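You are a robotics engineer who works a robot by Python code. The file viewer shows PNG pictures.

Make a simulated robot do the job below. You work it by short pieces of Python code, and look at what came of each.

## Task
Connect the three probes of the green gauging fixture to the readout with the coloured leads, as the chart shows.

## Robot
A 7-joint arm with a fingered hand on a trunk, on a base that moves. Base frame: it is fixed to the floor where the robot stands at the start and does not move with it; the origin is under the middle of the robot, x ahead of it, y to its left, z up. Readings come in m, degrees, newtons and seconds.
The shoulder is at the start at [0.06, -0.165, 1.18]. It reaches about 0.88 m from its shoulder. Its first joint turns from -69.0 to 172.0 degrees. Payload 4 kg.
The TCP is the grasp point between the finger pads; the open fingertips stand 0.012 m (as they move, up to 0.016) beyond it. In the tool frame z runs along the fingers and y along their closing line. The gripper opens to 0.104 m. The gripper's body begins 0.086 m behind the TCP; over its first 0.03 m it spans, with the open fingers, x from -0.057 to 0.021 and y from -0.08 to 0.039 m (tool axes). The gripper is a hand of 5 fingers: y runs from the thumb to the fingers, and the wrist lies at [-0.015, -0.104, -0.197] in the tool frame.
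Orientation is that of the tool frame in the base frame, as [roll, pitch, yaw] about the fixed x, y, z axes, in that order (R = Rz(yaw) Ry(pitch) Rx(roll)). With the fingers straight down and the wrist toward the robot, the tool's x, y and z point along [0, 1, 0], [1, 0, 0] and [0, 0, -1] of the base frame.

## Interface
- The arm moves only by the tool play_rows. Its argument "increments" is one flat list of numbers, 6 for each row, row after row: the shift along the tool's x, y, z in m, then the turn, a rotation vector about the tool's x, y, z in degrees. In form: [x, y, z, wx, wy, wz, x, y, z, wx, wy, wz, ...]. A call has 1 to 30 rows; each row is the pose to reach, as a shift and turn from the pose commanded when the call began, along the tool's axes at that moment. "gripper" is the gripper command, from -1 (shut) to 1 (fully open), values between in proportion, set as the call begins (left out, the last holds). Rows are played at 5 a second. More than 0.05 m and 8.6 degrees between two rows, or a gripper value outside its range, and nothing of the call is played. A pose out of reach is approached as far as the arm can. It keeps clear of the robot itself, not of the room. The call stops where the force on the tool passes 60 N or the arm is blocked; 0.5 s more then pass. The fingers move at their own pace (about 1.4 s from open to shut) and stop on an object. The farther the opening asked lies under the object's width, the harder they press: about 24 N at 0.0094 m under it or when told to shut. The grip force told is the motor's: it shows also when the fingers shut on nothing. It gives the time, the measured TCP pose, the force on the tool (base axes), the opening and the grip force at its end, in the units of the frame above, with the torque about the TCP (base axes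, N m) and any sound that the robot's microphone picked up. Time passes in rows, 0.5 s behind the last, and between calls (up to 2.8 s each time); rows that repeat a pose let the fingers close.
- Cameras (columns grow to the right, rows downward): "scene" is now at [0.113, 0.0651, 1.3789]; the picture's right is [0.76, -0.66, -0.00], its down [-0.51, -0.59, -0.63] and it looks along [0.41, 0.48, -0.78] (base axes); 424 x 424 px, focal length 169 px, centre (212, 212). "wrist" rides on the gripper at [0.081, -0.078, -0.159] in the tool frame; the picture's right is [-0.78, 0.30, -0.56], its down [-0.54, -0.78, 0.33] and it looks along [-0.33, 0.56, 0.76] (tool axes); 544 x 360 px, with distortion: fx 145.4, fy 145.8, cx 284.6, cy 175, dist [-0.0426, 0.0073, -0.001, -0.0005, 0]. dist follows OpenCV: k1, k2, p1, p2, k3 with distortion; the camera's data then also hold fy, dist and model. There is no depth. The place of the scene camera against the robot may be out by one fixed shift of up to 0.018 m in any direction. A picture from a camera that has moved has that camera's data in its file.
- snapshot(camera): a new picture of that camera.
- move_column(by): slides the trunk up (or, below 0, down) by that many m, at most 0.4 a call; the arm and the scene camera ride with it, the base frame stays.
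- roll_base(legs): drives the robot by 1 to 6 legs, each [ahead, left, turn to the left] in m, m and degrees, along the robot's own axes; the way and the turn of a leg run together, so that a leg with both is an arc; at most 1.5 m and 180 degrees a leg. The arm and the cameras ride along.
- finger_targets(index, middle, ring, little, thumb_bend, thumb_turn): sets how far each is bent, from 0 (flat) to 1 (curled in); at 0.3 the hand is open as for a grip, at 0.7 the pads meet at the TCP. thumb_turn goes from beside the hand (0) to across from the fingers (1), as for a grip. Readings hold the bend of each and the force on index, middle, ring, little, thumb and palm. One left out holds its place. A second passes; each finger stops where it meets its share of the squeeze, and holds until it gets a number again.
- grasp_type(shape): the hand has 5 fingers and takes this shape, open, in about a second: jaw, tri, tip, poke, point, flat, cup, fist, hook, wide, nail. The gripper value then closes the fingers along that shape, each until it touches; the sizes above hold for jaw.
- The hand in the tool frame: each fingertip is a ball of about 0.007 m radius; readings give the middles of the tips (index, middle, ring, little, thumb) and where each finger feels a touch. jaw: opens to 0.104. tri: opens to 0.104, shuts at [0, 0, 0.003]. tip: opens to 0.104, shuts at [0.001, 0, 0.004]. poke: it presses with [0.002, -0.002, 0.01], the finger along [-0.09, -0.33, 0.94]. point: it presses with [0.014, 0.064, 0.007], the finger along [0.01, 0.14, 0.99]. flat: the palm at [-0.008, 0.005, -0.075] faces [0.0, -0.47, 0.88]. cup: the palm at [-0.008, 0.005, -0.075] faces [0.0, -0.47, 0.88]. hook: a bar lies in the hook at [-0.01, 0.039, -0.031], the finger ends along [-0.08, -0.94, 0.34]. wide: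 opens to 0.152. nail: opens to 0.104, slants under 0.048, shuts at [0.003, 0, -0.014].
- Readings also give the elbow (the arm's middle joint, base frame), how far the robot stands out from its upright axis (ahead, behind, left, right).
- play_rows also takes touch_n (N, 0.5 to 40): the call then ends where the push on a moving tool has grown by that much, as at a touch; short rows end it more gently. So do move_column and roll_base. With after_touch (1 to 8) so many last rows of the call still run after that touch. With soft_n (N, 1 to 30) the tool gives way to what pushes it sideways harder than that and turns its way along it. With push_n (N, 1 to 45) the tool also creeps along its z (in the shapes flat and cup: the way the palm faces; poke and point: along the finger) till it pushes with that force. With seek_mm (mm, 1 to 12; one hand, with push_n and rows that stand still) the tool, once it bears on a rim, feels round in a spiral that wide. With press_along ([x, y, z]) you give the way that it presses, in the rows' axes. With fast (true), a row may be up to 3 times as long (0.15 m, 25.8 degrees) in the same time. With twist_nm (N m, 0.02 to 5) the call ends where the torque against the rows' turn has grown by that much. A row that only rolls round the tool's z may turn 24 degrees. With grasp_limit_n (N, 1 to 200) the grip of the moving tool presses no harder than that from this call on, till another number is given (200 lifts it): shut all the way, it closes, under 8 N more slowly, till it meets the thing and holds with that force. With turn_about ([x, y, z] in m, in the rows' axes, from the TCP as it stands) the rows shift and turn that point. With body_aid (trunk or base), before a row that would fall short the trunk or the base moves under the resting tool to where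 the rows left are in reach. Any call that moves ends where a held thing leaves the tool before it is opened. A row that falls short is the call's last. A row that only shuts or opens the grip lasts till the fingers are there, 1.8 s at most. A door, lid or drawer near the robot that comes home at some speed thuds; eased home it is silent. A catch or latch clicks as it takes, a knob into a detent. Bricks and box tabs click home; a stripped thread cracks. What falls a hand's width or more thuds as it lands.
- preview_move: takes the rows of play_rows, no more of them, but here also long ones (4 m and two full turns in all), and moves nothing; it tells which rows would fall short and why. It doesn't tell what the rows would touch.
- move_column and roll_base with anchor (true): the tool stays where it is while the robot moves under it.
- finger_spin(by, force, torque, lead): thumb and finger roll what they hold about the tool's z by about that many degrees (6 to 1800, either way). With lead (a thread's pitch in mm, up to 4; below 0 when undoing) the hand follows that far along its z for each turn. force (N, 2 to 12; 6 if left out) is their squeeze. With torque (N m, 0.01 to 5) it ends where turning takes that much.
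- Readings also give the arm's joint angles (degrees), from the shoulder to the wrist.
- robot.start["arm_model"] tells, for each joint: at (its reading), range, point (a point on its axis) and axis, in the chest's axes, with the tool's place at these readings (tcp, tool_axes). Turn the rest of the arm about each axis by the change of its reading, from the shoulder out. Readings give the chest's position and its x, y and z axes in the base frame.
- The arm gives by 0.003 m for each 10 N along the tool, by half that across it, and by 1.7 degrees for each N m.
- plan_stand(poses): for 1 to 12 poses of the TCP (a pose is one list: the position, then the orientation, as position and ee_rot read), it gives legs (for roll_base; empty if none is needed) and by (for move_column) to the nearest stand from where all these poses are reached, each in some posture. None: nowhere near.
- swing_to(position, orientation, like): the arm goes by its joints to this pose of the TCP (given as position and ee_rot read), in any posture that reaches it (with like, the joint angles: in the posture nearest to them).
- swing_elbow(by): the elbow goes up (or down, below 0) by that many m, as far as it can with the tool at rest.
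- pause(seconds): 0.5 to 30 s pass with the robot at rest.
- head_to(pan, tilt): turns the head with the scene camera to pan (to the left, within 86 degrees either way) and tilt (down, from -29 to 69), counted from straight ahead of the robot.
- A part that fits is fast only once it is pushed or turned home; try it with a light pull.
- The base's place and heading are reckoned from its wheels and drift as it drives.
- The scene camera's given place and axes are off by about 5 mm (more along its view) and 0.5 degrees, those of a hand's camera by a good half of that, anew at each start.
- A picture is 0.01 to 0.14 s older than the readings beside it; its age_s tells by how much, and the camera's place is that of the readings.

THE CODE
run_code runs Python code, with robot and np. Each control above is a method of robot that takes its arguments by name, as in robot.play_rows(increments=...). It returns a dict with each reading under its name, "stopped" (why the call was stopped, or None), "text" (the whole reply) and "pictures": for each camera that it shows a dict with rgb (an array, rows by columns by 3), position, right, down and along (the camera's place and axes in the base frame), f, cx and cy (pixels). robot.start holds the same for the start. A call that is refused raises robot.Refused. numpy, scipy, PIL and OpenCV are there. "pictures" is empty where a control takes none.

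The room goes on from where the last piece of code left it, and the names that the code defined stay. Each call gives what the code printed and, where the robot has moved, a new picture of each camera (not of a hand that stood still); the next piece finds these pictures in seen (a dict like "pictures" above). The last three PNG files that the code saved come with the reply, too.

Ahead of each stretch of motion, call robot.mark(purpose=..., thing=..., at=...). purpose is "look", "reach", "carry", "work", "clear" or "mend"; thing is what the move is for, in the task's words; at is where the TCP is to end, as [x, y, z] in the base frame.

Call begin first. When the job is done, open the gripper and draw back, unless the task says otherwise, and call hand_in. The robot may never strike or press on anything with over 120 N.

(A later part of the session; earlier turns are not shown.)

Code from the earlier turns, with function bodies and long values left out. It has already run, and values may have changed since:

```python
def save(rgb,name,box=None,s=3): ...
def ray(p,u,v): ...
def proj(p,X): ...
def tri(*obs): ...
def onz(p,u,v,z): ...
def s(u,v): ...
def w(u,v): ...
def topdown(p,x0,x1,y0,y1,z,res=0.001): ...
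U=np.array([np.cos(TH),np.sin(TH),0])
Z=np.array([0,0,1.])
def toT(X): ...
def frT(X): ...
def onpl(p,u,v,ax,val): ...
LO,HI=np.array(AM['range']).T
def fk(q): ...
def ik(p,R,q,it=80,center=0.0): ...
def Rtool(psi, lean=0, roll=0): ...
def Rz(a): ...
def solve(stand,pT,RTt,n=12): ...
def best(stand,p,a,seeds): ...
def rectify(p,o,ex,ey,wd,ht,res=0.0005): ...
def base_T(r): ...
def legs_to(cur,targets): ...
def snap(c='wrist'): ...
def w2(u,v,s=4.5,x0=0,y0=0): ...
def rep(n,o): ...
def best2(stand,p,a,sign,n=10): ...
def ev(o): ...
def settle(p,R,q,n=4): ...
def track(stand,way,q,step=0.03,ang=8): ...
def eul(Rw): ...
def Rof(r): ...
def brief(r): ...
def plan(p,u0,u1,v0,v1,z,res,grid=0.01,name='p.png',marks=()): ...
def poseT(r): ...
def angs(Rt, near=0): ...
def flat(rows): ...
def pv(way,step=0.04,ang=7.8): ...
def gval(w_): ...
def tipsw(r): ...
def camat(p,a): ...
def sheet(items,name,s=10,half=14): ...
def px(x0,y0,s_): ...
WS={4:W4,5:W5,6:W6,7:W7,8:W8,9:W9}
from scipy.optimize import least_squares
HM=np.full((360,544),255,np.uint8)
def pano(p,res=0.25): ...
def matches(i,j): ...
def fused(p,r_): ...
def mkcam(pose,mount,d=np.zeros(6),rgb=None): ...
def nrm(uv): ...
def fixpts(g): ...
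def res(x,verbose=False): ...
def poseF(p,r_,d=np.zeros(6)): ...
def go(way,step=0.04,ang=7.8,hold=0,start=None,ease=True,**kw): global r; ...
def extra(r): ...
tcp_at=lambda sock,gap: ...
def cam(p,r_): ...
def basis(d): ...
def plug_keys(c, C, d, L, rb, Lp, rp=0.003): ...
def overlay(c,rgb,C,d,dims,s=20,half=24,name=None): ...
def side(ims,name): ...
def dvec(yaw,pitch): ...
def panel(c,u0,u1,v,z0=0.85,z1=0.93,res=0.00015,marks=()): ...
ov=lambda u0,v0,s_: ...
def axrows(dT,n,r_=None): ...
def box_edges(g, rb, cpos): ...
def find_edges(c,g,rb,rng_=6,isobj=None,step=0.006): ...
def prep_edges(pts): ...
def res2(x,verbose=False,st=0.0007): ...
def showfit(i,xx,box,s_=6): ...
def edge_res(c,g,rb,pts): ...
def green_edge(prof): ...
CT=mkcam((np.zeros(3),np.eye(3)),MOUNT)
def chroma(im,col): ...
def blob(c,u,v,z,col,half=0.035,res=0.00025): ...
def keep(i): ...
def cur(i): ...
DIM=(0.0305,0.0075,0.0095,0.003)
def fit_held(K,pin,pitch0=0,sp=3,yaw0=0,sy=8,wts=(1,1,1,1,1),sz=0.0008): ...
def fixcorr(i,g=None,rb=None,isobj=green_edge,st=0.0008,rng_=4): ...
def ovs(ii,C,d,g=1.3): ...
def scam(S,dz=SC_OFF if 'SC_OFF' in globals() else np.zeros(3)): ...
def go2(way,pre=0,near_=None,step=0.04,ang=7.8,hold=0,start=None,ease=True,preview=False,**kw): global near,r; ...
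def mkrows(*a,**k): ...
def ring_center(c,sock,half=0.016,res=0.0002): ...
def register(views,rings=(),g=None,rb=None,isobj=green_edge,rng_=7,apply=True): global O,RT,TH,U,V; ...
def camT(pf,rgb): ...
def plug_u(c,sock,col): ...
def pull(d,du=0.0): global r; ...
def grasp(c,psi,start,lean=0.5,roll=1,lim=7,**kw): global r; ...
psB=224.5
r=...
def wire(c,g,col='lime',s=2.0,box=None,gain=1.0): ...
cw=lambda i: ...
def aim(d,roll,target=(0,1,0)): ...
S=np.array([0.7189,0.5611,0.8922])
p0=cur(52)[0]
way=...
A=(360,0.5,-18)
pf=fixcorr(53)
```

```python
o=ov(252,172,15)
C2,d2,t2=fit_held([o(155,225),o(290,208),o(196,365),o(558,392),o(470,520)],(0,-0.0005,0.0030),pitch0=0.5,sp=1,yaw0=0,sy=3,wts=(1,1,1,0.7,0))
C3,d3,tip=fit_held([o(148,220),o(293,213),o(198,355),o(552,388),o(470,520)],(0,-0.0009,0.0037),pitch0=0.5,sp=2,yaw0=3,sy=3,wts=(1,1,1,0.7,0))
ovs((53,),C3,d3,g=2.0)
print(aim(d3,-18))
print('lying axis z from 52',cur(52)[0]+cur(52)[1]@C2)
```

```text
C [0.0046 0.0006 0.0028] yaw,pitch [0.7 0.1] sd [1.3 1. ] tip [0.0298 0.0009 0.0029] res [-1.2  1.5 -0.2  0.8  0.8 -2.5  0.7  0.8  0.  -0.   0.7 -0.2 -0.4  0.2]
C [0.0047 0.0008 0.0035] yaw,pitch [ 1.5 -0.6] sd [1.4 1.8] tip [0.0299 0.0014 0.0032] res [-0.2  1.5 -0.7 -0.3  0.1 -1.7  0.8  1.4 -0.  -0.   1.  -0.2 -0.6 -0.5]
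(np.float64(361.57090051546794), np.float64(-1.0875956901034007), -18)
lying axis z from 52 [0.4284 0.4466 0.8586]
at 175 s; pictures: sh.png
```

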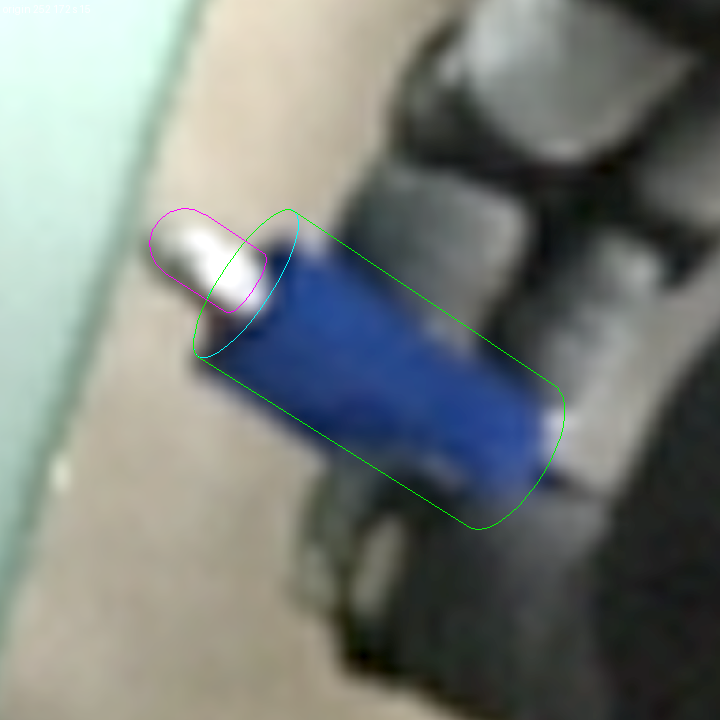

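```python
print(proj(CT,np.array([0.0027,-0.0005,0.0037])),proj(CT,C3))
```

```text
[278.2226 198.3514] [277.4382 196.7821]
at 175 s; pictures: none, as the robot has not moved
```

```python
def ovs(ii,C,d,g=1.3):
    global o
    side([overlay(CT,np.clip(WS[i]['rgb']*g,0,255).astype(np.uint8),C,d,DIM,s=15) for i in ii],'sh.png')
    u_,v_=proj(CT,C+d*0.003);o=ov(round(u_)-24,round(v_)-24,15);print('origin',round(u_)-24,round(v_)-24)
ovs((52,53),np.array([0.0027,-0.0005,0.0037]),dvec(2,0.5),g=2.0)
C2,d2,t2=fit_held([o(155,225),o(290,208),o(196,365),o(558,392),o(470,520)],(0,-0.0005,0.0030),pitch0=0.5,sp=1,yaw0=0,sy=3,wts=(1,1,1,0.7,0))
C3,d3,tip=fit_held([o(148,220),o(293,213),o(198,355),o(552,388),o(470,520)],(0,-0.0009,0.0037),pitch0=0.5,sp=2,yaw0=3,sy=3,wts=(1,1,1,0.7,0))
ovs((53,),C3,d3,g=2.0)
print(aim(d3,-18))
print('lying axis z from 52',cur(52)[0]+cur(52)[1]@C2)
```

```text
origin 252 173
C [ 0.004  -0.0005  0.003 ] yaw,pitch [0.6 0.2] sd [1.3 1. ] tip [ 0.0292 -0.0003  0.0031] res [-1.2  1.5 -0.2  0.7  0.8 -2.5  0.8  0.5  0.  -0.  -0.  -0.  -0.3  0.2]
C [ 0.0041 -0.0003  0.0036] yaw,pitch [ 1.4 -0.5] sd [1.4 1.8] tip [0.0293 0.0003 0.0034] res [-0.2  1.5 -0.7 -0.4  0.2 -1.7  0.9  1.2 -0.  -0.   0.3 -0.  -0.5 -0.5]
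origin 252 173
(np.float64(361.43038898143203), np.float64(-0.9884583308150253), -18)
lying axis z from 52 [0.4288 0.4478 0.8585]
at 175 s; pictures: sh.png
```

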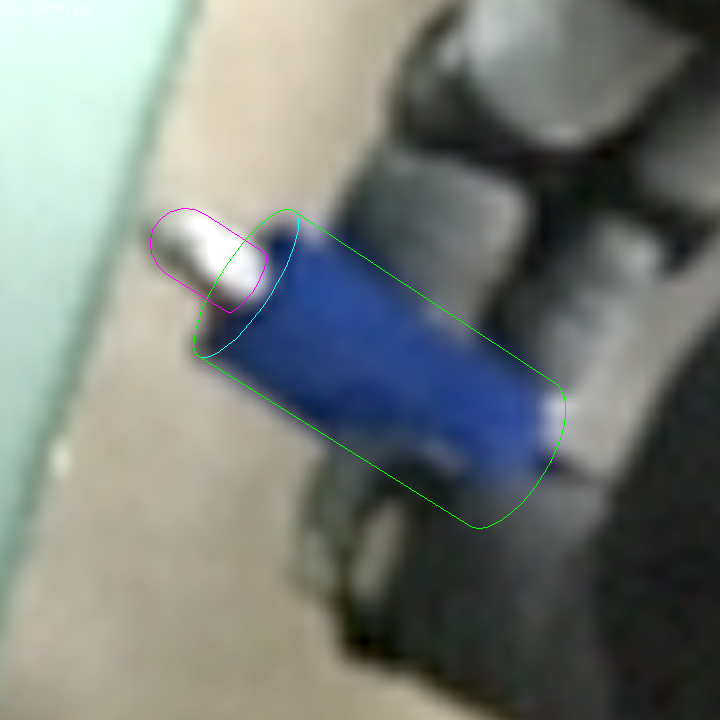

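```python
print(plug_u(camT(pf,WS[53]['rgb']),np.array([0.6247,0.5614,0.8922]),'y'))
tip=np.array([0.0293,0.0,0.0034]);A=(361.5,0.2,-18);Ra=Rtool(*A)
robot.mark(purpose='work',thing='blue plug into TAIL socket',at=frT(tcp_at(S,-0.012)).tolist())
go2([(tcp_at(S,0.006),A),(tcp_at(S,0.002),A),(tcp_at(S,-0.012),A)],near_=361,step=0.003,ang=2,start=pf,touch_n=3,ease=False)
print(r['fingertips'],r.get('touch'))
C=keep(54);pf=fixcorr(54);print(pf[0],angs(pf[1],360),'tip',pf[0]+pf[1]@tip-S)
ovs((53,54),C3,d3,g=2.0)
```

```text
(np.float64(0.6263), np.float64(0.016))
t 177.2 stop stopped in row 8: the force on the tool changed by as much as was asked; the commanded pose now lies on the row's line, as far along as the tool got | T [0.7179 0.5353 0.8952] F(T) [-0.3 -0.9  1. ] open 0.0109 grip 11.2 q [46.2, 73.6, -87.4, 102.2, -6.5, 0.3, 73.0] elbowT [0.3  0.53 1.24] ff [6.2, 4.1, 0.0, 0.0, 9.4, 0.1] chest z 1.3208
  rows 8 ang [361.7   0.1 -18.1] err mm [-0.7 -8.5 -0.1]
  >> stopped in row 8: the force on the tool changed by as much as was asked; the commanded pose now lies on the row's line, as far along as the tool got
[[0.0078, 0.012, 0.0037], [-0.0092, 0.0111, 0.0034], [-0.0251, -0.0048, -0.0649], [-0.0366, -0.0051, -0.0711], [0.0007, -0.0127, 0.0027]] [[0.0089, 0.0079, 0.0037], [-0.0078, 0.0056, 0.0035], None, None, [0.0004, -0.0076, 0.0033]]
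corr 54 [0.4 0.4 0.5] [ 0.02 -0.01 -0.03] sd [0.7 0.3 0.4] n {'001': 8, '111': 3} med 0.21
[0.7184 0.5363 0.8962] [361.6526   0.2014 -18.139 ] tip [-0.0003  0.0045  0.0009]
origin 252 173
at 177 s; pictures: scene, wrist, sh.png
```

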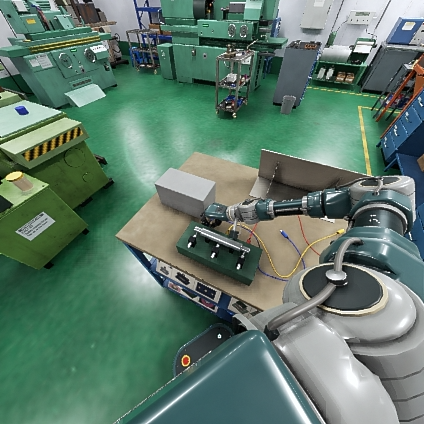

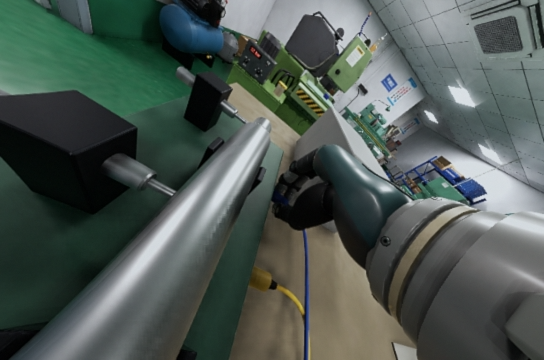

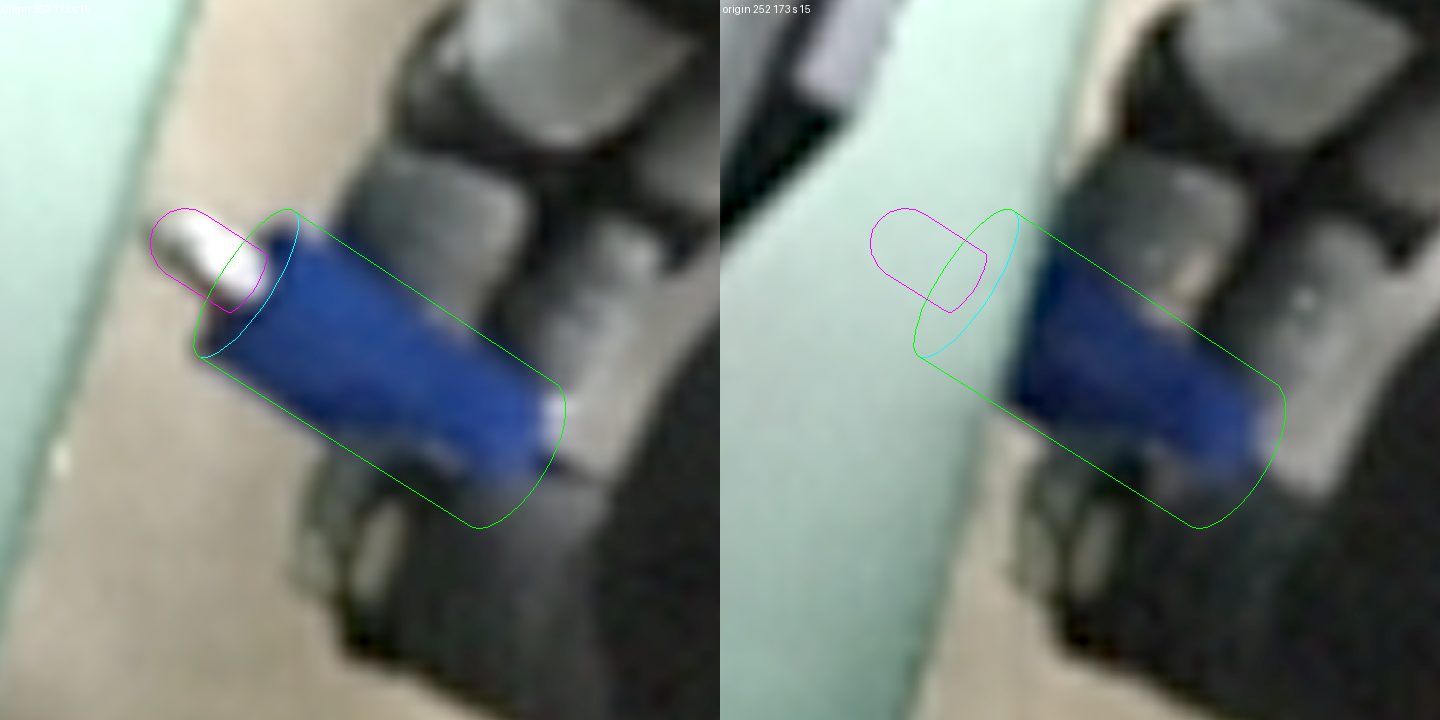

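```python
r=robot.play_rows(increments=axrows([0,0.012,0],6),touch_n=13,grasp_limit_n=17);brief(r);extra(r);print(r['fingertips'],r.get('touch'))
C=keep(55);pf=fixcorr(55);print(pf[0],angs(pf[1],360),'tip',pf[0]+pf[1]@tip-S)
ovs((54,55),C3,d3,g=2.0)
```

```text
t 178.9 stop None | T [0.7188 0.5407 0.8954] F(T) [  3.2 -11.9   1.6] open 0.0102 grip 17.0 q [44.4, 73.8, -85.6, 104.1, -6.7, -2.1, 72.5] elbowT [0.3  0.53 1.24] ff [9.5, 8.3, 0.0, 0.1, 14.1, 0.0] chest z 1.3211
[[0.0078, 0.012, 0.0037], [-0.0088, 0.0116, 0.003], [-0.0251, -0.0048, -0.0649], [-0.0366, -0.0051, -0.0711], [-0.0011, -0.0118, 0.0023]] [[0.0076, 0.0078, 0.0037], [-0.0094, 0.0069, 0.0054], None, None, [-0.0018, -0.0069, 0.0046]]
corr 55 [-0.   0.1 -0.1] [ 0.   -0.01 -0.01] sd [0.7 0.3 0.4] n {'001': 8, '111': 3} med 0.26
[0.7194 0.5412 0.8961] [361.1819  -0.2223 -18.233 ] tip [0.001  0.0094 0.0005]
origin 252 173
at 179 s; pictures: scene, wrist, sh.png
```

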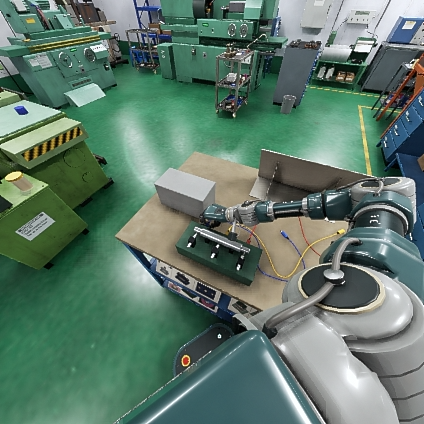

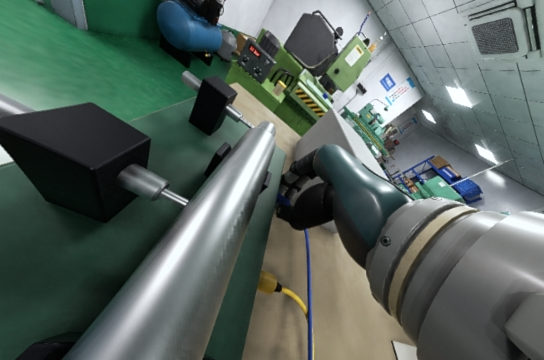

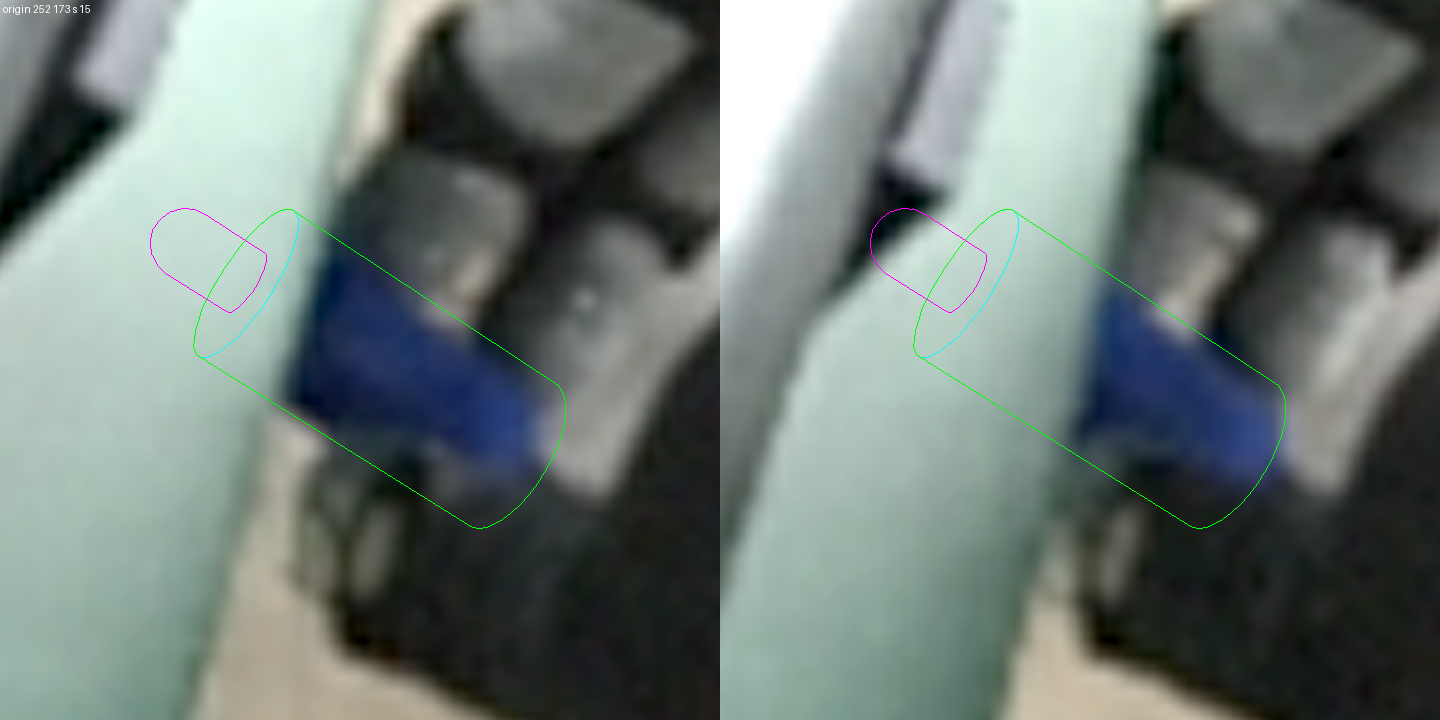

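```python
r=robot.play_rows(increments=axrows([0.0005,0.007,0],5),touch_n=11,grasp_limit_n=22);brief(r);extra(r);print(r['fingertips'],r.get('touch'))
C=keep(56);pf=fixcorr(56);print(pf[0],angs(pf[1],360),'tip',pf[0]+pf[1]@tip-S)
ovs((55,56),C3,d3,g=2.0)
```

```text
t 180.2 stop None | T [0.7195 0.5456 0.8972] F(T) [  1.2 -15.4   2.8] open 0.0086 grip 22.3 q [43.7, 73.7, -85.0, 105.2, -6.8, -3.5, 72.2] elbowT [0.3  0.53 1.24] ff [12.7, 11.2, 0.0, 0.0, 20.2, 0.1] chest z 1.322
  >> heard: snap
[[0.0078, 0.012, 0.0037], [-0.0093, 0.0112, 0.0039], [-0.0251, -0.0048, -0.0649], [-0.0366, -0.0051, -0.0711], [-0.0015, -0.0112, 0.003]] [[0.0079, 0.0079, 0.0035], [-0.0097, 0.0076, 0.005], None, None, [-0.0006, -0.0071, 0.0031]]
corr 56 [ 0.2 -0.6 -0.1] [ 0.01 -0.02 -0.01] sd [0.4 0.3 0.2] n {'001': 9, '011': 1, '111': 3} med 0.15
[0.7199 0.5454 0.897 ] [361.0597  -0.491  -18.1877] tip [0.0016 0.0136 0.0013]
origin 252 173
at 180 s; pictures: scene, wrist, sh.png
```

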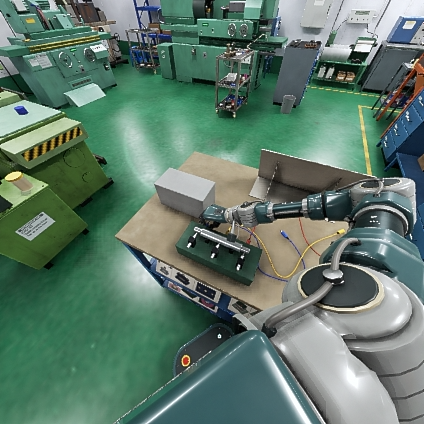

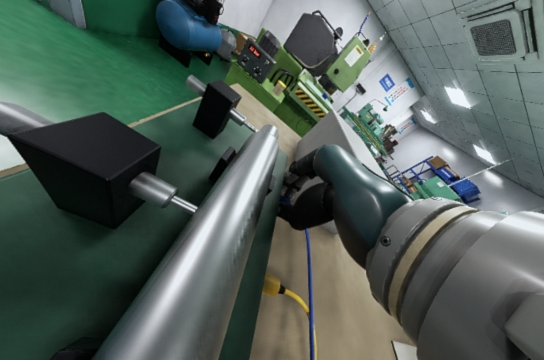

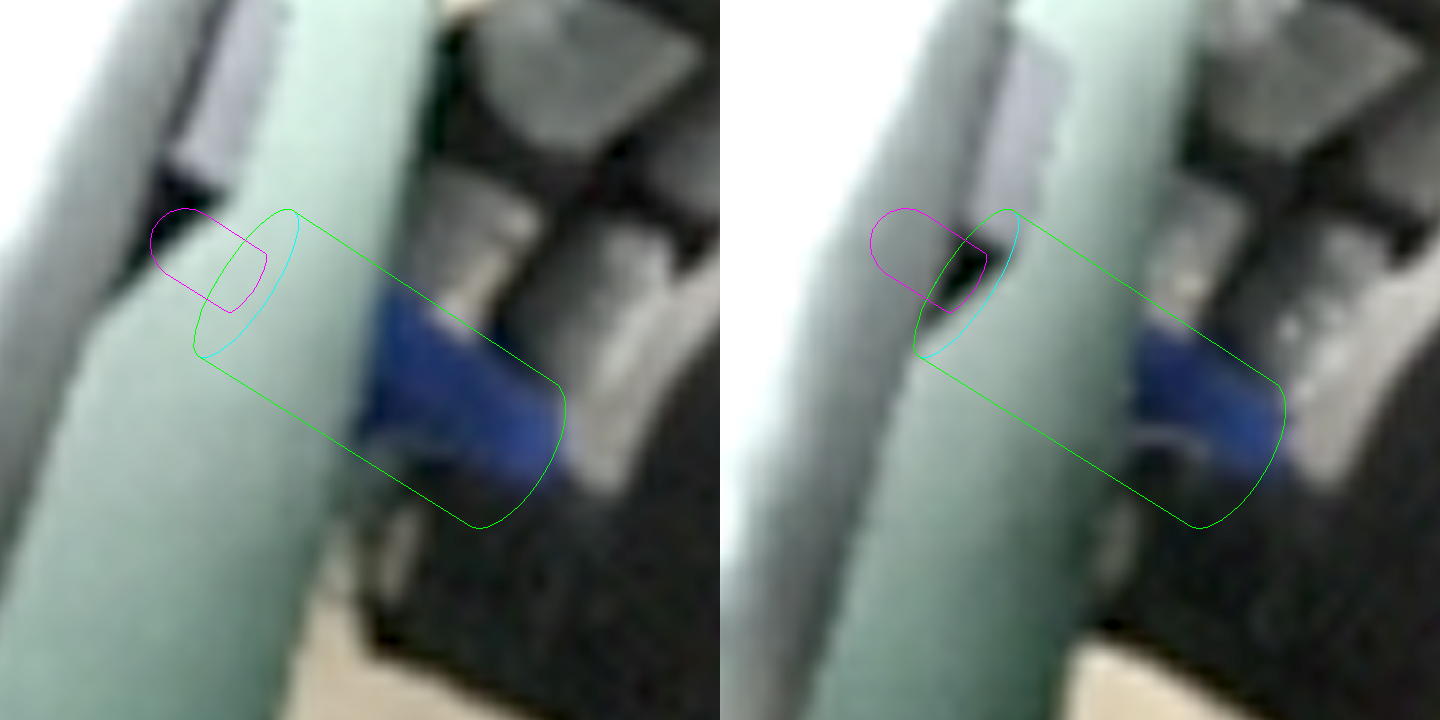

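```python
pull(0.0155,-0.0005)
C=keep(57);pf=fixcorr(57);print(pf[0],angs(pf[1],360),'tip',pf[0]+pf[1]@tip-S)
ovs((55,57),C3,d3,g=2.0)
```

```text
t 181.8 stop None | T [0.7188 0.5425 0.896 ] F(T) [0.9 3.  3.7] open 0.0094 grip 12.8 q [47.2, 73.5, -88.6, 102.8, -6.0, -0.2, 72.6] elbowT [0.3  0.53 1.24] ff [7.9, 5.1, 0.0, 0.0, 12.0, 0.0] chest z 1.3213
  >> mean force: [-0.66, 2.56, 3.17]
[0.4557 2.6041 3.17  ] [[0.0083, 0.0114, 0.0046], [-0.0093, 0.0112, 0.0039], [-0.0251, -0.0048, -0.0649], [-0.0366, -0.0051, -0.0711], [0.001, -0.0117, 0.0026]] [[0.0092, 0.0083, 0.0052], [-0.0078, 0.0074, 0.0048], None, None, [0.0002, -0.0062, 0.0039]]
corr 57 [ 0.3 -0.1  0.6] [ 0.01 -0.01 -0.02] sd [0.7 0.3 0.4] n {'001': 8, '111': 3} med 0.2
[0.7193 0.5426 0.8962] [361.7581   0.3886 -17.928 ] tip [0.0005 0.0108 0.001 ]
origin 252 173
at 182 s; pictures: scene, wrist, sh.png
```

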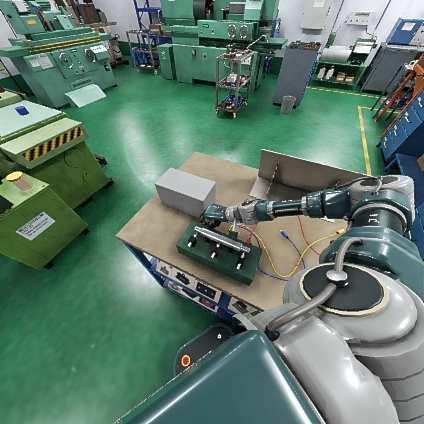

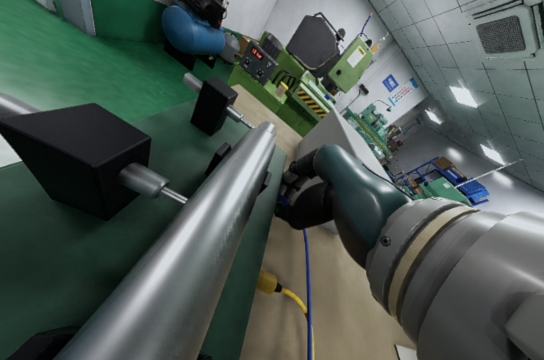

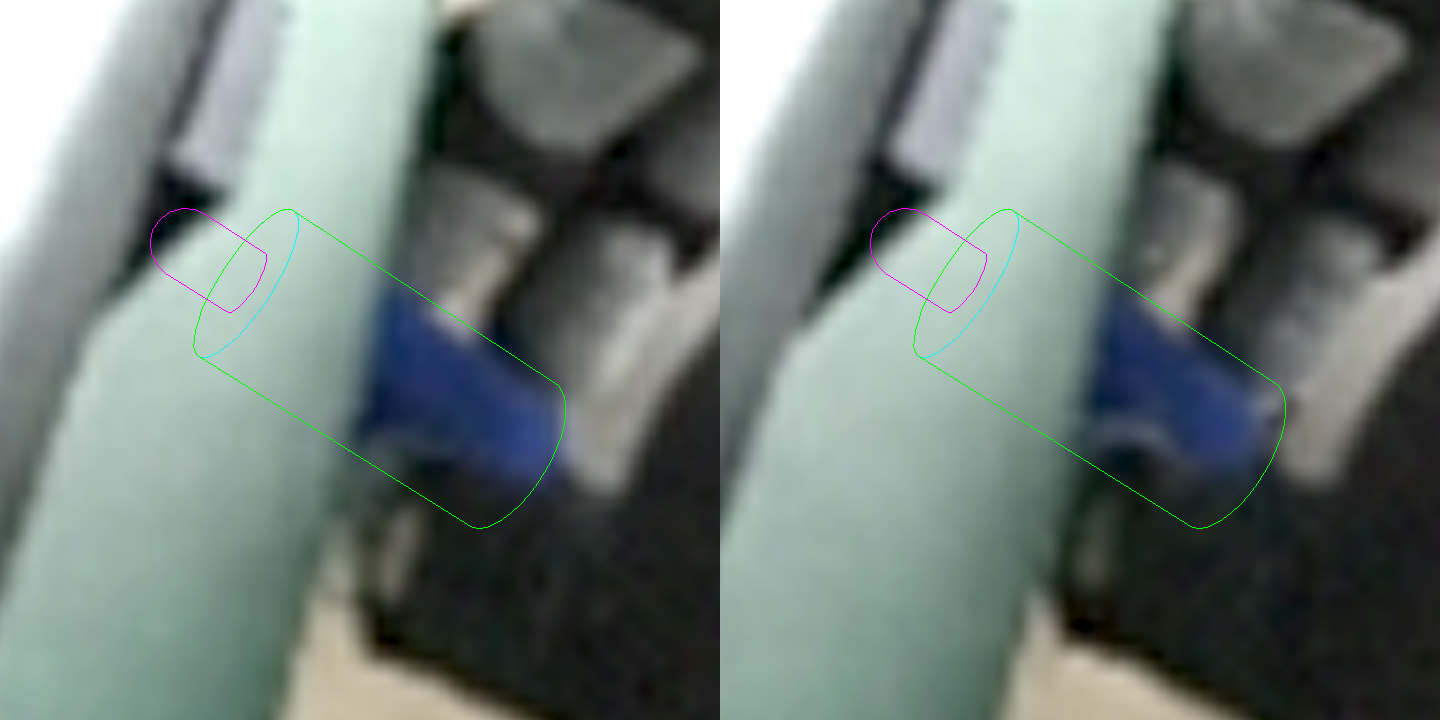

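```python
sc=snap('scene');S57=sc
save(sc['rgb'],'s.png',box=(150,140,370,320),s=6)
plan(sc,0.0,1.07,0.0,0.75,0.855,0.0008,grid=0.1,name='p.png')
```

```text
at 182 s; pictures: s.png, p.png
```

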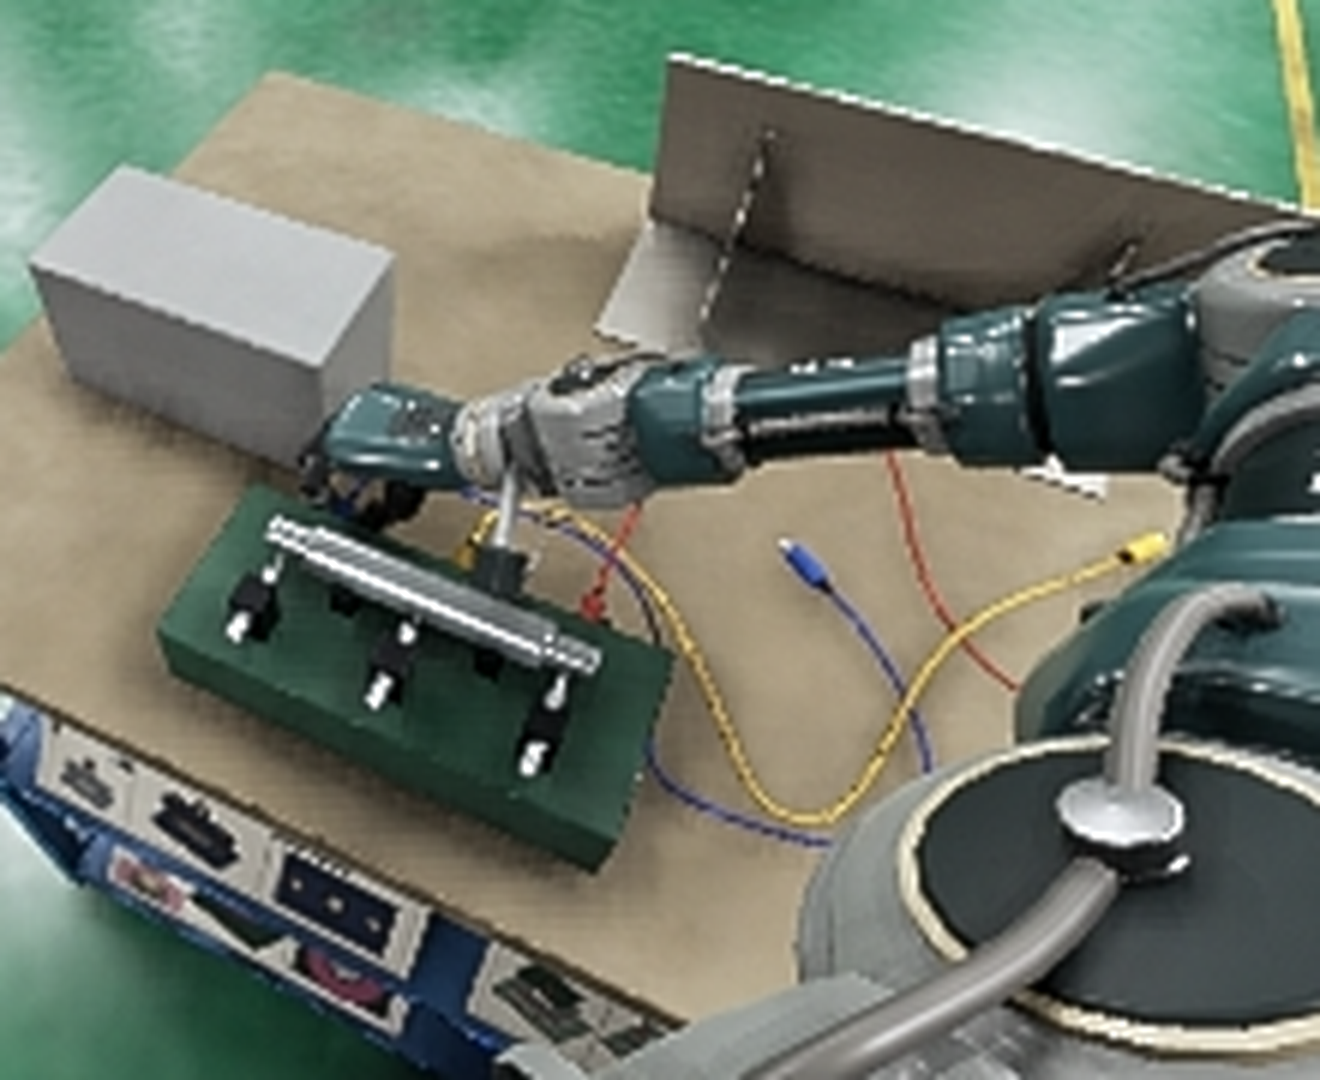

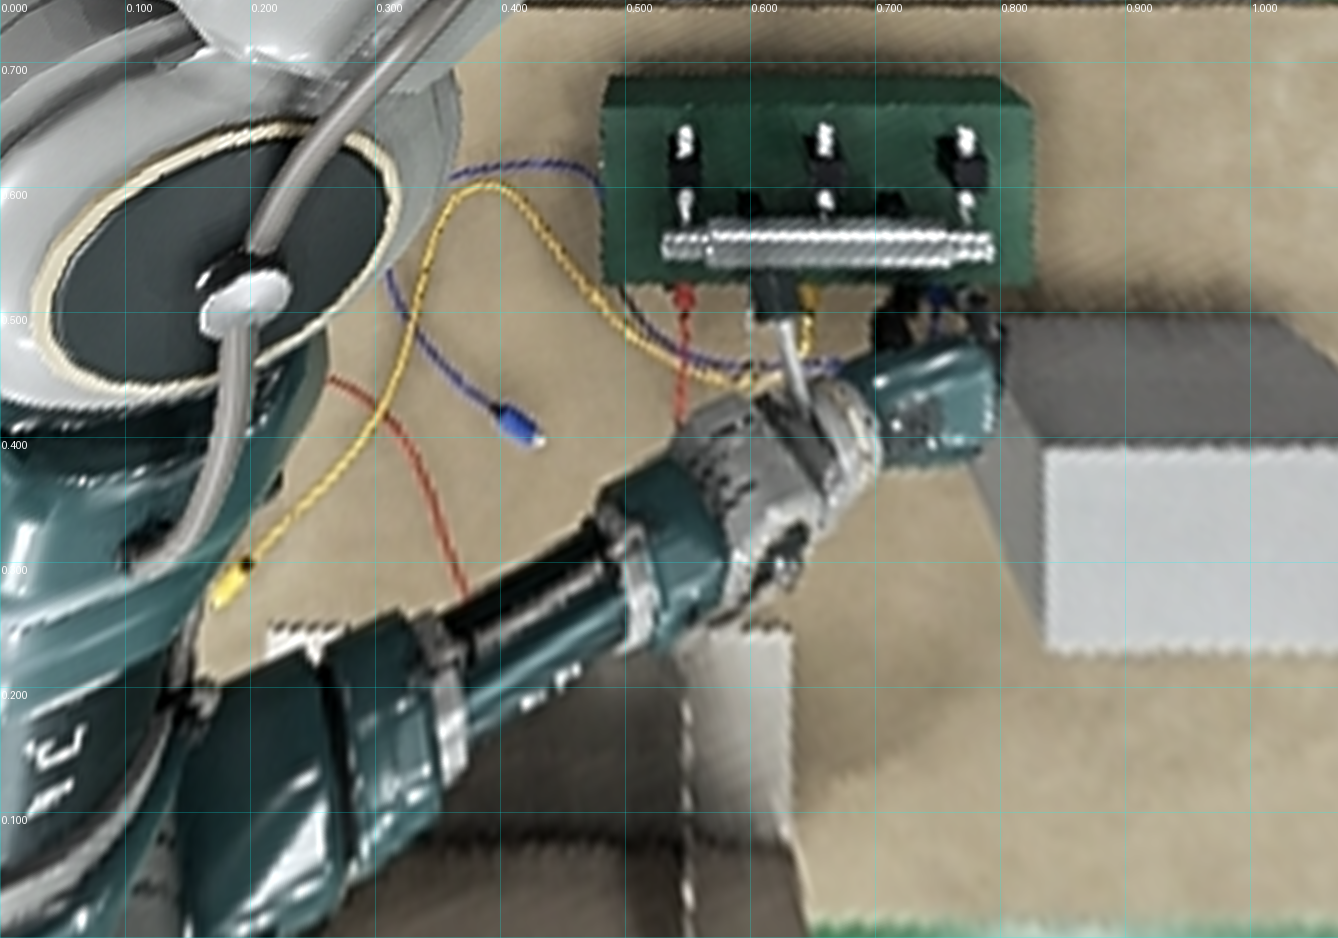

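```python
print(LO,HI)
def best(stand,p,a,n=10):
    s=[x for x in solve(stand,p,Rtool(*a),n) if x[1][5]<5]
    return None if not s else (round(s[0][0],0),s[0][1].round(0).tolist(),s[0][2].round(2).tolist())
print(base_T(r))
for su in(0.25,0.3,0.35,0.463):
    for z in(1.32,1.25):
        print('Ya',su,z,best((su,1.01,-35,z),(0.168,0.29,0.862),(322,0,1)))
for su in(0.72,0.8,0.88):
    for z in(1.32,1.25):
        for uu in(0.79,0.97):
            print('ins',su,z,uu,best((su,1.01,-35,z),(uu,0.325,0.896),(360,6,-5)))
```

```text
[ -66.  -23. -147.    2. -164. -115. -172.] [170. 147. 147. 144. 164. 115. 172.]
(np.float64(0.45937034942527055), np.float64(1.011559321062884), np.float64(-34.68211689545225))
Ya 0.25 1.32 (np.float64(31.0), [17.0, 28.0, 69.0, 64.0, 27.0, -84.0, -70.0], [0.17, 0.65, 1.04])
Ya 0.25 1.25 (np.float64(48.0), [-17.0, 49.0, 43.0, 74.0, 70.0, -67.0, -40.0], [0.01, 0.65, 1.05])
Ya 0.3 1.32 (np.float64(51.0), [-15.0, 47.0, 43.0, 60.0, 73.0, -62.0, -56.0], [0.07, 0.66, 1.1])
Ya 0.3 1.25 (np.float64(44.0), [-18.0, 48.0, 50.0, 69.0, 70.0, -71.0, -48.0], [0.06, 0.66, 1.04])
Ya 0.35 1.32 (np.float64(49.0), [-16.0, 48.0, 49.0, 53.0, 75.0, -66.0, -65.0], [0.11, 0.66, 1.11])
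Ya 0.35 1.25 (np.float64(43.0), [-22.0, 50.0, 55.0, 63.0, 74.0, -72.0, -56.0], [0.09, 0.66, 1.05])
Ya 0.463 1.32 (np.float64(15.0), [-9.0, 61.0, 53.0, 17.0, 80.0, -70.0, -92.0], [0.23, 0.6, 1.17])
Ya 0.463 1.25 (np.float64(37.0), [-23.0, 57.0, 65.0, 39.0, 78.0, -77.0, -76.0], [0.2, 0.64, 1.09])
ins 0.72 1.32 0.79 (np.float64(50.0), [11.0, 63.0, -13.0, 55.0, 113.0, -65.0, -76.0], [0.54, 0.57, 1.17])
ins 0.72 1.32 0.97 (np.float64(41.0), [38.0, 43.0, -17.0, 43.0, 85.0, -67.0, -65.0], [0.68, 0.56, 1.13])
ins 0.72 1.25 0.79 (np.float64(39.0), [6.0, 61.0, 9.0, 64.0, 97.0, -76.0, -65.0], [0.53, 0.58, 1.09])
ins 0.72 1.25 0.97 (np.float64(52.0), [47.0, 57.0, -45.0, 54.0, 107.0, -60.0, -56.0], [0.64, 0.53, 1.13])
ins 0.8 1.32 0.79 (np.float64(39.0), [-2.0, 59.0, 12.0, 52.0, 103.0, -76.0, -81.0], [0.6, 0.59, 1.15])
ins 0.8 1.32 0.97 (np.float64(50.0), [27.0, 53.0, -18.0, 52.0, 98.0, -65.0, -67.0], [0.69, 0.56, 1.14])
ins 0.8 1.25 0.79 (np.float64(32.0), [-6.0, 60.0, 25.0, 62.0, 98.0, -83.0, -72.0], [0.58, 0.6, 1.09])
ins 0.8 1.25 0.97 (np.float64(47.0), [37.0, 68.0, -43.0, 61.0, 117.0, -58.0, -62.0], [0.65, 0.53, 1.15])
ins 0.88 1.32 0.79 (np.float64(30.0), [-6.0, 58.0, 26.0, 45.0, 97.0, -85.0, -90.0], [0.67, 0.6, 1.15])
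ins 0.88 1.32 0.97 (np.float64(50.0), [14.0, 61.0, -12.0, 55.0, 108.0, -65.0, -73.0], [0.71, 0.57, 1.16])
ins 0.88 1.25 0.79 None
ins 0.88 1.25 0.97 (np.float64(38.0), [10.0, 58.0, 8.0, 64.0, 93.0, -77.0, -63.0], [0.71, 0.58, 1.08])
at 182 s; pictures: none, as the robot has not moved
```

```python
def camat(p,a): return camT((np.array(p,float),Rtool(*a)),None)
SK=np.array([[u_,0.372,0.892] for u_ in(0.795,0.853,0.912,0.97)])
def vis(p,a):
    c=camat(p,a);out=[]
    for s in SK:
        X=frT(s);d=X-c['position']
        if d@c['along']<0.3*np.linalg.norm(d) or toT(c['position'])[1]>0.37: out.append('--');continue
        uv=proj(c,X);ok=5<uv[0]<539 and 5<uv[1]<355 and HM[int(uv[1]),int(uv[0])]>0
        ez=np.linalg.norm(proj(c,X+Z*0.01)-uv);eu=np.linalg.norm(proj(c,X+U*0.01)-uv)
        out.append('%s(%d,%d|%.0f,%.0f)'%('' if ok else 'X',uv[0],uv[1],eu,ez))
    return toT(c['position']).round(3),out
for p,a in [((0.8,0.26,0.862),(350,0,0)),((0.8,0.22,0.862),(340,0,0)),((0.82,0.26,0.862),(380,0,0)),((0.85,0.26,0.862),(390,0,0)),((0.85,0.24,0.862),(370,0,0)),((0.85,0.27,0.9),(400,0,0)),((0.85,0.26,0.9),(370,20,0)),((0.85,0.26,0.9),(350,25,0))]:
    print(p,a,*vis(p,a),best((0.72,1.01,-35,1.25),p,a,6))
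for p,a in [((0.85,0.26,0.862),(200,6,0)),((0.85,0.24,0.862),(185,6,0)),((0.85,0.26,0.862),(170,6,0)),((0.85,0.26,0.93),(270,6,0))]:
    print(p,a,*vis(p,a),best((0.72,1.01,-35,1.25),p,a,8))
```

```text
(0.8, 0.26, 0.862) (350, 0, 0) [0.733 0.352 1.022] ['(189,153|11,6)', '(216,109|7,7)', '(235,79|5,7)', '(248,58|4,7)'] (np.float64(34.0), [25.0, 45.0, 23.0, 52.0, 59.0, -81.0, -67.0], [0.63, 0.58, 1.04])
(0.8, 0.22, 0.862) (340, 0, 0) [0.75  0.322 1.022] ['(112,160|15,9)', '(147,98|9,10)', '(171,57|6,10)', '(188,29|5,10)'] (np.float64(39.0), [31.0, 56.0, -7.0, 41.0, 82.0, -64.0, -60.0], [0.61, 0.55, 1.1])
(0.82, 0.26, 0.862) (380, 0, 0) [0.716 0.306 1.022] ['(211,122|9,7)', '(251,107|6,7)', '(279,97|4,6)', '(297,90|3,6)'] None
(0.85, 0.26, 0.862) (390, 0, 0) [0.74  0.287 1.022] ['(197,119|11,7)', '(247,111|7,7)', '(280,106|4,6)', '(302,102|3,6)'] None
(0.85, 0.24, 0.862) (370, 0, 0) [0.756 0.303 1.022] ['(145,136|14,8)', '(203,106|8,7)', '(239,87|5,7)', '(263,75|4,7)'] None
(0.85, 0.27, 0.9) (400, 0, 0) [0.737 0.278 1.06 ] ['(210,137|8,5)', '(251,133|6,5)', '(281,131|4,5)', '(303,129|3,4)'] None
(0.85, 0.26, 0.9) (370, 20, 0) [0.766 0.265 1.077] ['(180,187|9,5)', '(214,157|6,4)', '(239,134|5,5)', '(258,117|4,5)'] None
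(0.85, 0.26, 0.9) (350, 25, 0) [0.77  0.278 1.078] ['(177,226|10,5)', '(199,182|7,4)', '(215,150|5,5)', '(228,126|4,5)'] None
(0.85, 0.26, 0.862) (200, 6, 0) [0.948 0.23  1.029] ['X(364,223|6,6)', 'X(353,259|8,7)', '(336,313|12,9)', 'X(309,399|23,16)'] (np.float64(28.0), [55.0, 5.0, 59.0, 52.0, -79.0, -79.0, 83.0], [0.88, 0.64, 1.07])
(0.85, 0.24, 0.862) (185, 6, 0) [0.937 0.186 1.029] ['X(369,208|6,6)', 'X(367,244|7,7)', '(365,295|11,9)', 'X(360,368|17,13)'] (np.float64(21.0), [68.0, 38.0, -80.0, 23.0, 54.0, -91.0, 131.0], [0.77, 0.53, 1.15])
(0.85, 0.26, 0.862) (170, 6, 0) [0.92  0.185 1.029] ['X(354,182|6,6)', 'X(358,217|7,6)', 'X(362,264|9,7)', '(367,324|13,10)'] None
(0.85, 0.26, 0.93) (270, 6, 0) [0.911 0.342 1.097] ['(276,303|7,5)', '(234,290|9,3)', '(182,273|10,2)', '(121,252|12,5)'] (np.float64(52.0), [31.0, 72.0, -37.0, 84.0, 43.0, -63.0, 71.0], [0.55, 0.54, 1.16])
at 182 s; pictures: none, as the robot has not moved
```

```python
for su,z in((0.76,1.25),(0.84,1.25),(0.8,1.2)):
    for p,a in [((0.82,0.265,0.862),(370,0,0)),((0.82,0.27,0.862),(385,0,0)),((0.85,0.27,0.862),(375,0,0))]:
        b1=best((su,1.01,-35,z),p,a,6);b2=best((su,1.01,-35,z),p,(a[0]-180,6,0),8)
        print(su,z,p,a,b1,'|',b2)
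```

```text
0.76 1.25 (0.82, 0.265, 0.862) (370, 0, 0) (np.float64(31.0), [34.0, 55.0, -3.0, 35.0, 83.0, -84.0, -90.0], [0.66, 0.54, 1.1]) | (np.float64(20.0), [59.0, 59.0, -74.0, 58.0, 53.0, -95.0, 138.0], [0.69, 0.52, 1.16])
0.76 1.25 (0.82, 0.27, 0.862) (385, 0, 0) (np.float64(10.0), [56.0, 46.0, 43.0, 12.0, 17.0, -96.0, -117.0], [0.73, 0.52, 1.14]) | (np.float64(28.0), [38.0, 11.0, 43.0, 69.0, -53.0, -87.0, 73.0], [0.84, 0.66, 1.0])
0.76 1.25 (0.85, 0.27, 0.862) (375, 0, 0) (np.float64(30.0), [44.0, 58.0, -34.0, 32.0, 104.0, -79.0, -93.0], [0.67, 0.53, 1.13]) | None
0.84 1.25 (0.82, 0.265, 0.862) (370, 0, 0) None | (np.float64(24.0), [51.0, 70.0, -71.0, 66.0, 54.0, -91.0, 138.0], [0.7, 0.53, 1.17])
0.84 1.25 (0.82, 0.27, 0.862) (385, 0, 0) None | (np.float64(33.0), [57.0, 76.0, -83.0, 76.0, 54.0, -82.0, 133.0], [0.68, 0.53, 1.2])
0.84 1.25 (0.85, 0.27, 0.862) (375, 0, 0) (np.float64(29.0), [32.0, 61.0, -12.0, 32.0, 95.0, -86.0, -99.0], [0.71, 0.54, 1.12]) | (np.float64(30.0), [47.0, 7.0, 63.0, 68.0, -71.0, -79.0, 72.0], [0.97, 0.65, 1.03])
0.8 1.2 (0.82, 0.265, 0.862) (370, 0, 0) (np.float64(32.0), [28.0, 67.0, -14.0, 43.0, 101.0, -83.0, -86.0], [0.64, 0.54, 1.09]) | (np.float64(30.0), [53.0, 8.0, 61.0, 68.0, -76.0, -85.0, 74.0], [0.94, 0.63, 1.01])
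0.8 1.2 (0.82, 0.27, 0.862) (385, 0, 0) (np.float64(26.0), [50.0, 67.0, -46.0, 30.0, 113.0, -89.0, -105.0], [0.68, 0.52, 1.12]) | (np.float64(28.0), [48.0, 5.0, 60.0, 78.0, -67.0, -80.0, 56.0], [0.94, 0.66, 0.98])
0.8 1.2 (0.85, 0.27, 0.862) (375, 0, 0) (np.float64(29.0), [35.0, 63.0, -15.0, 41.0, 96.0, -86.0, -88.0], [0.67, 0.54, 1.08]) | (np.float64(27.0), [55.0, 4.0, 65.0, 69.0, -80.0, -81.0, 71.0], [0.96, 0.65, 1.02])
at 182 s; pictures: none, as the robot has not moved
```

```python
u,v=pf[0][:2]
way=[((u-0.004,v-0.006,0.909),(361,2,-18)),((u-0.025,v-0.022,0.945),(357,2,-15)),((0.55,0.45,0.968),(345,0,-4)),((0.3,0.41,0.968),(328,0,0)),((0.19,0.345,0.965),(323,0,1)),((0.167,0.296,0.962),(323,0,1))]
Y=go2(way,pre=2,near_=361,step=0.04,start=pf,preview=True)
```

```text
20 every row is in reach
fingertips at the last pose, as now bent (base frame): [[0.574, 0.35, 0.958], [0.569, 0.333, 0.958], [0.551, 0.321, 1.027], [0.547, 0.309, 1.033], [0.549, 0.347, 0.959]]
at 182 s; pictures: scene, wrist
```

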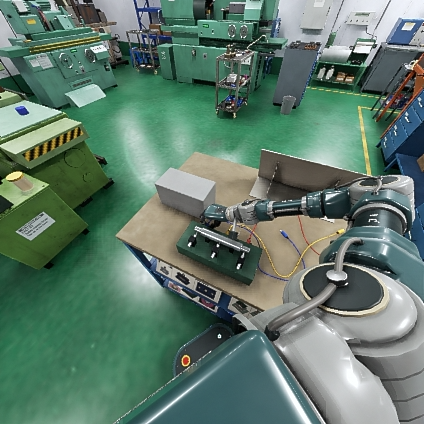

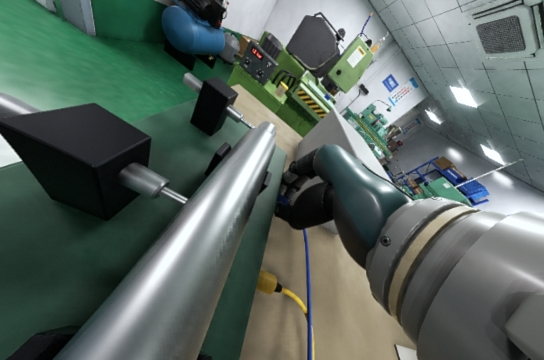

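```python
robot.mark(purpose='clear',thing='blue plug in TAIL socket',at=frT(way[1][0]).tolist())
go2(way[:2],pre=2,near_=361,step=0.02,start=pf,gripper=gval(0.03))
robot.mark(purpose='reach',thing='yellow lead free plug',at=frT((0.167,0.296,0.892)).tolist())
go2(way[2:],near_=357,step=0.045)
C=keep(58)
if r['stopped'] is None:
    r=robot.move_column(by=-0.068);brief(r);extra(r)
C=keep(59)
plan(C,0.11,0.23,0.23,0.35,0.8587,0.00013,name='p.png',marks=toT(tipsw(r)))
print(cur(59)[0],blob(C,0.167,0.29,0.8587,'y'))
```

```text
t 185.5 stop None | T [0.6939 0.5176 0.9443] F(T) [-0.1  0.2 -0.5] open 0.0309 grip 0.2 q [90.6, 79.1, -130.9, 109.0, -2.3, -1.7, 80.1] elbowT [0.29 0.53 1.31] ff [0.0, 0.1, 0.1, 0.0, 0.1, 0.0] chest z 1.3214
  rows 6 ang [356.9   1.7 -14.9] err mm [-0.4 -3.  -0.7]
t 190.5 stop None | T [0.1669 0.292  0.9612] F(T) [-0.7 -0.2 -0.9] open 0.0309 grip 0.0 q [115.6, 115.0, -125.8, 48.0, 126.8, -60.2, -76.1] elbowT [0.14 0.65 1.25] ff [0.0, 0.1, 0.0, 0.0, 0.1, 0.0] chest z 1.3201
  rows 15 ang [322.9   0.2   0.9] err mm [-0.1 -4.  -0.8]
t 191.9 stop None | T [0.1649 0.2919 0.8952] F(T) [ 0.3 -0.8 -0.5] open 0.0309 grip 0.1 q [116.1, 115.0, -126.0, 47.7, 126.5, -60.2, -76.2] elbowT [0.14 0.65 1.19] ff [0.1, 0.0, 0.0, 0.0, 0.0, 0.0] chest z 1.2533
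[0.1659 0.2927 0.8945] (array([0.1717, 0.2909]), np.float64(52.939040656933294), array([0.017 , 0.0305]))
at 192 s; pictures: scene, wrist, p.png
```

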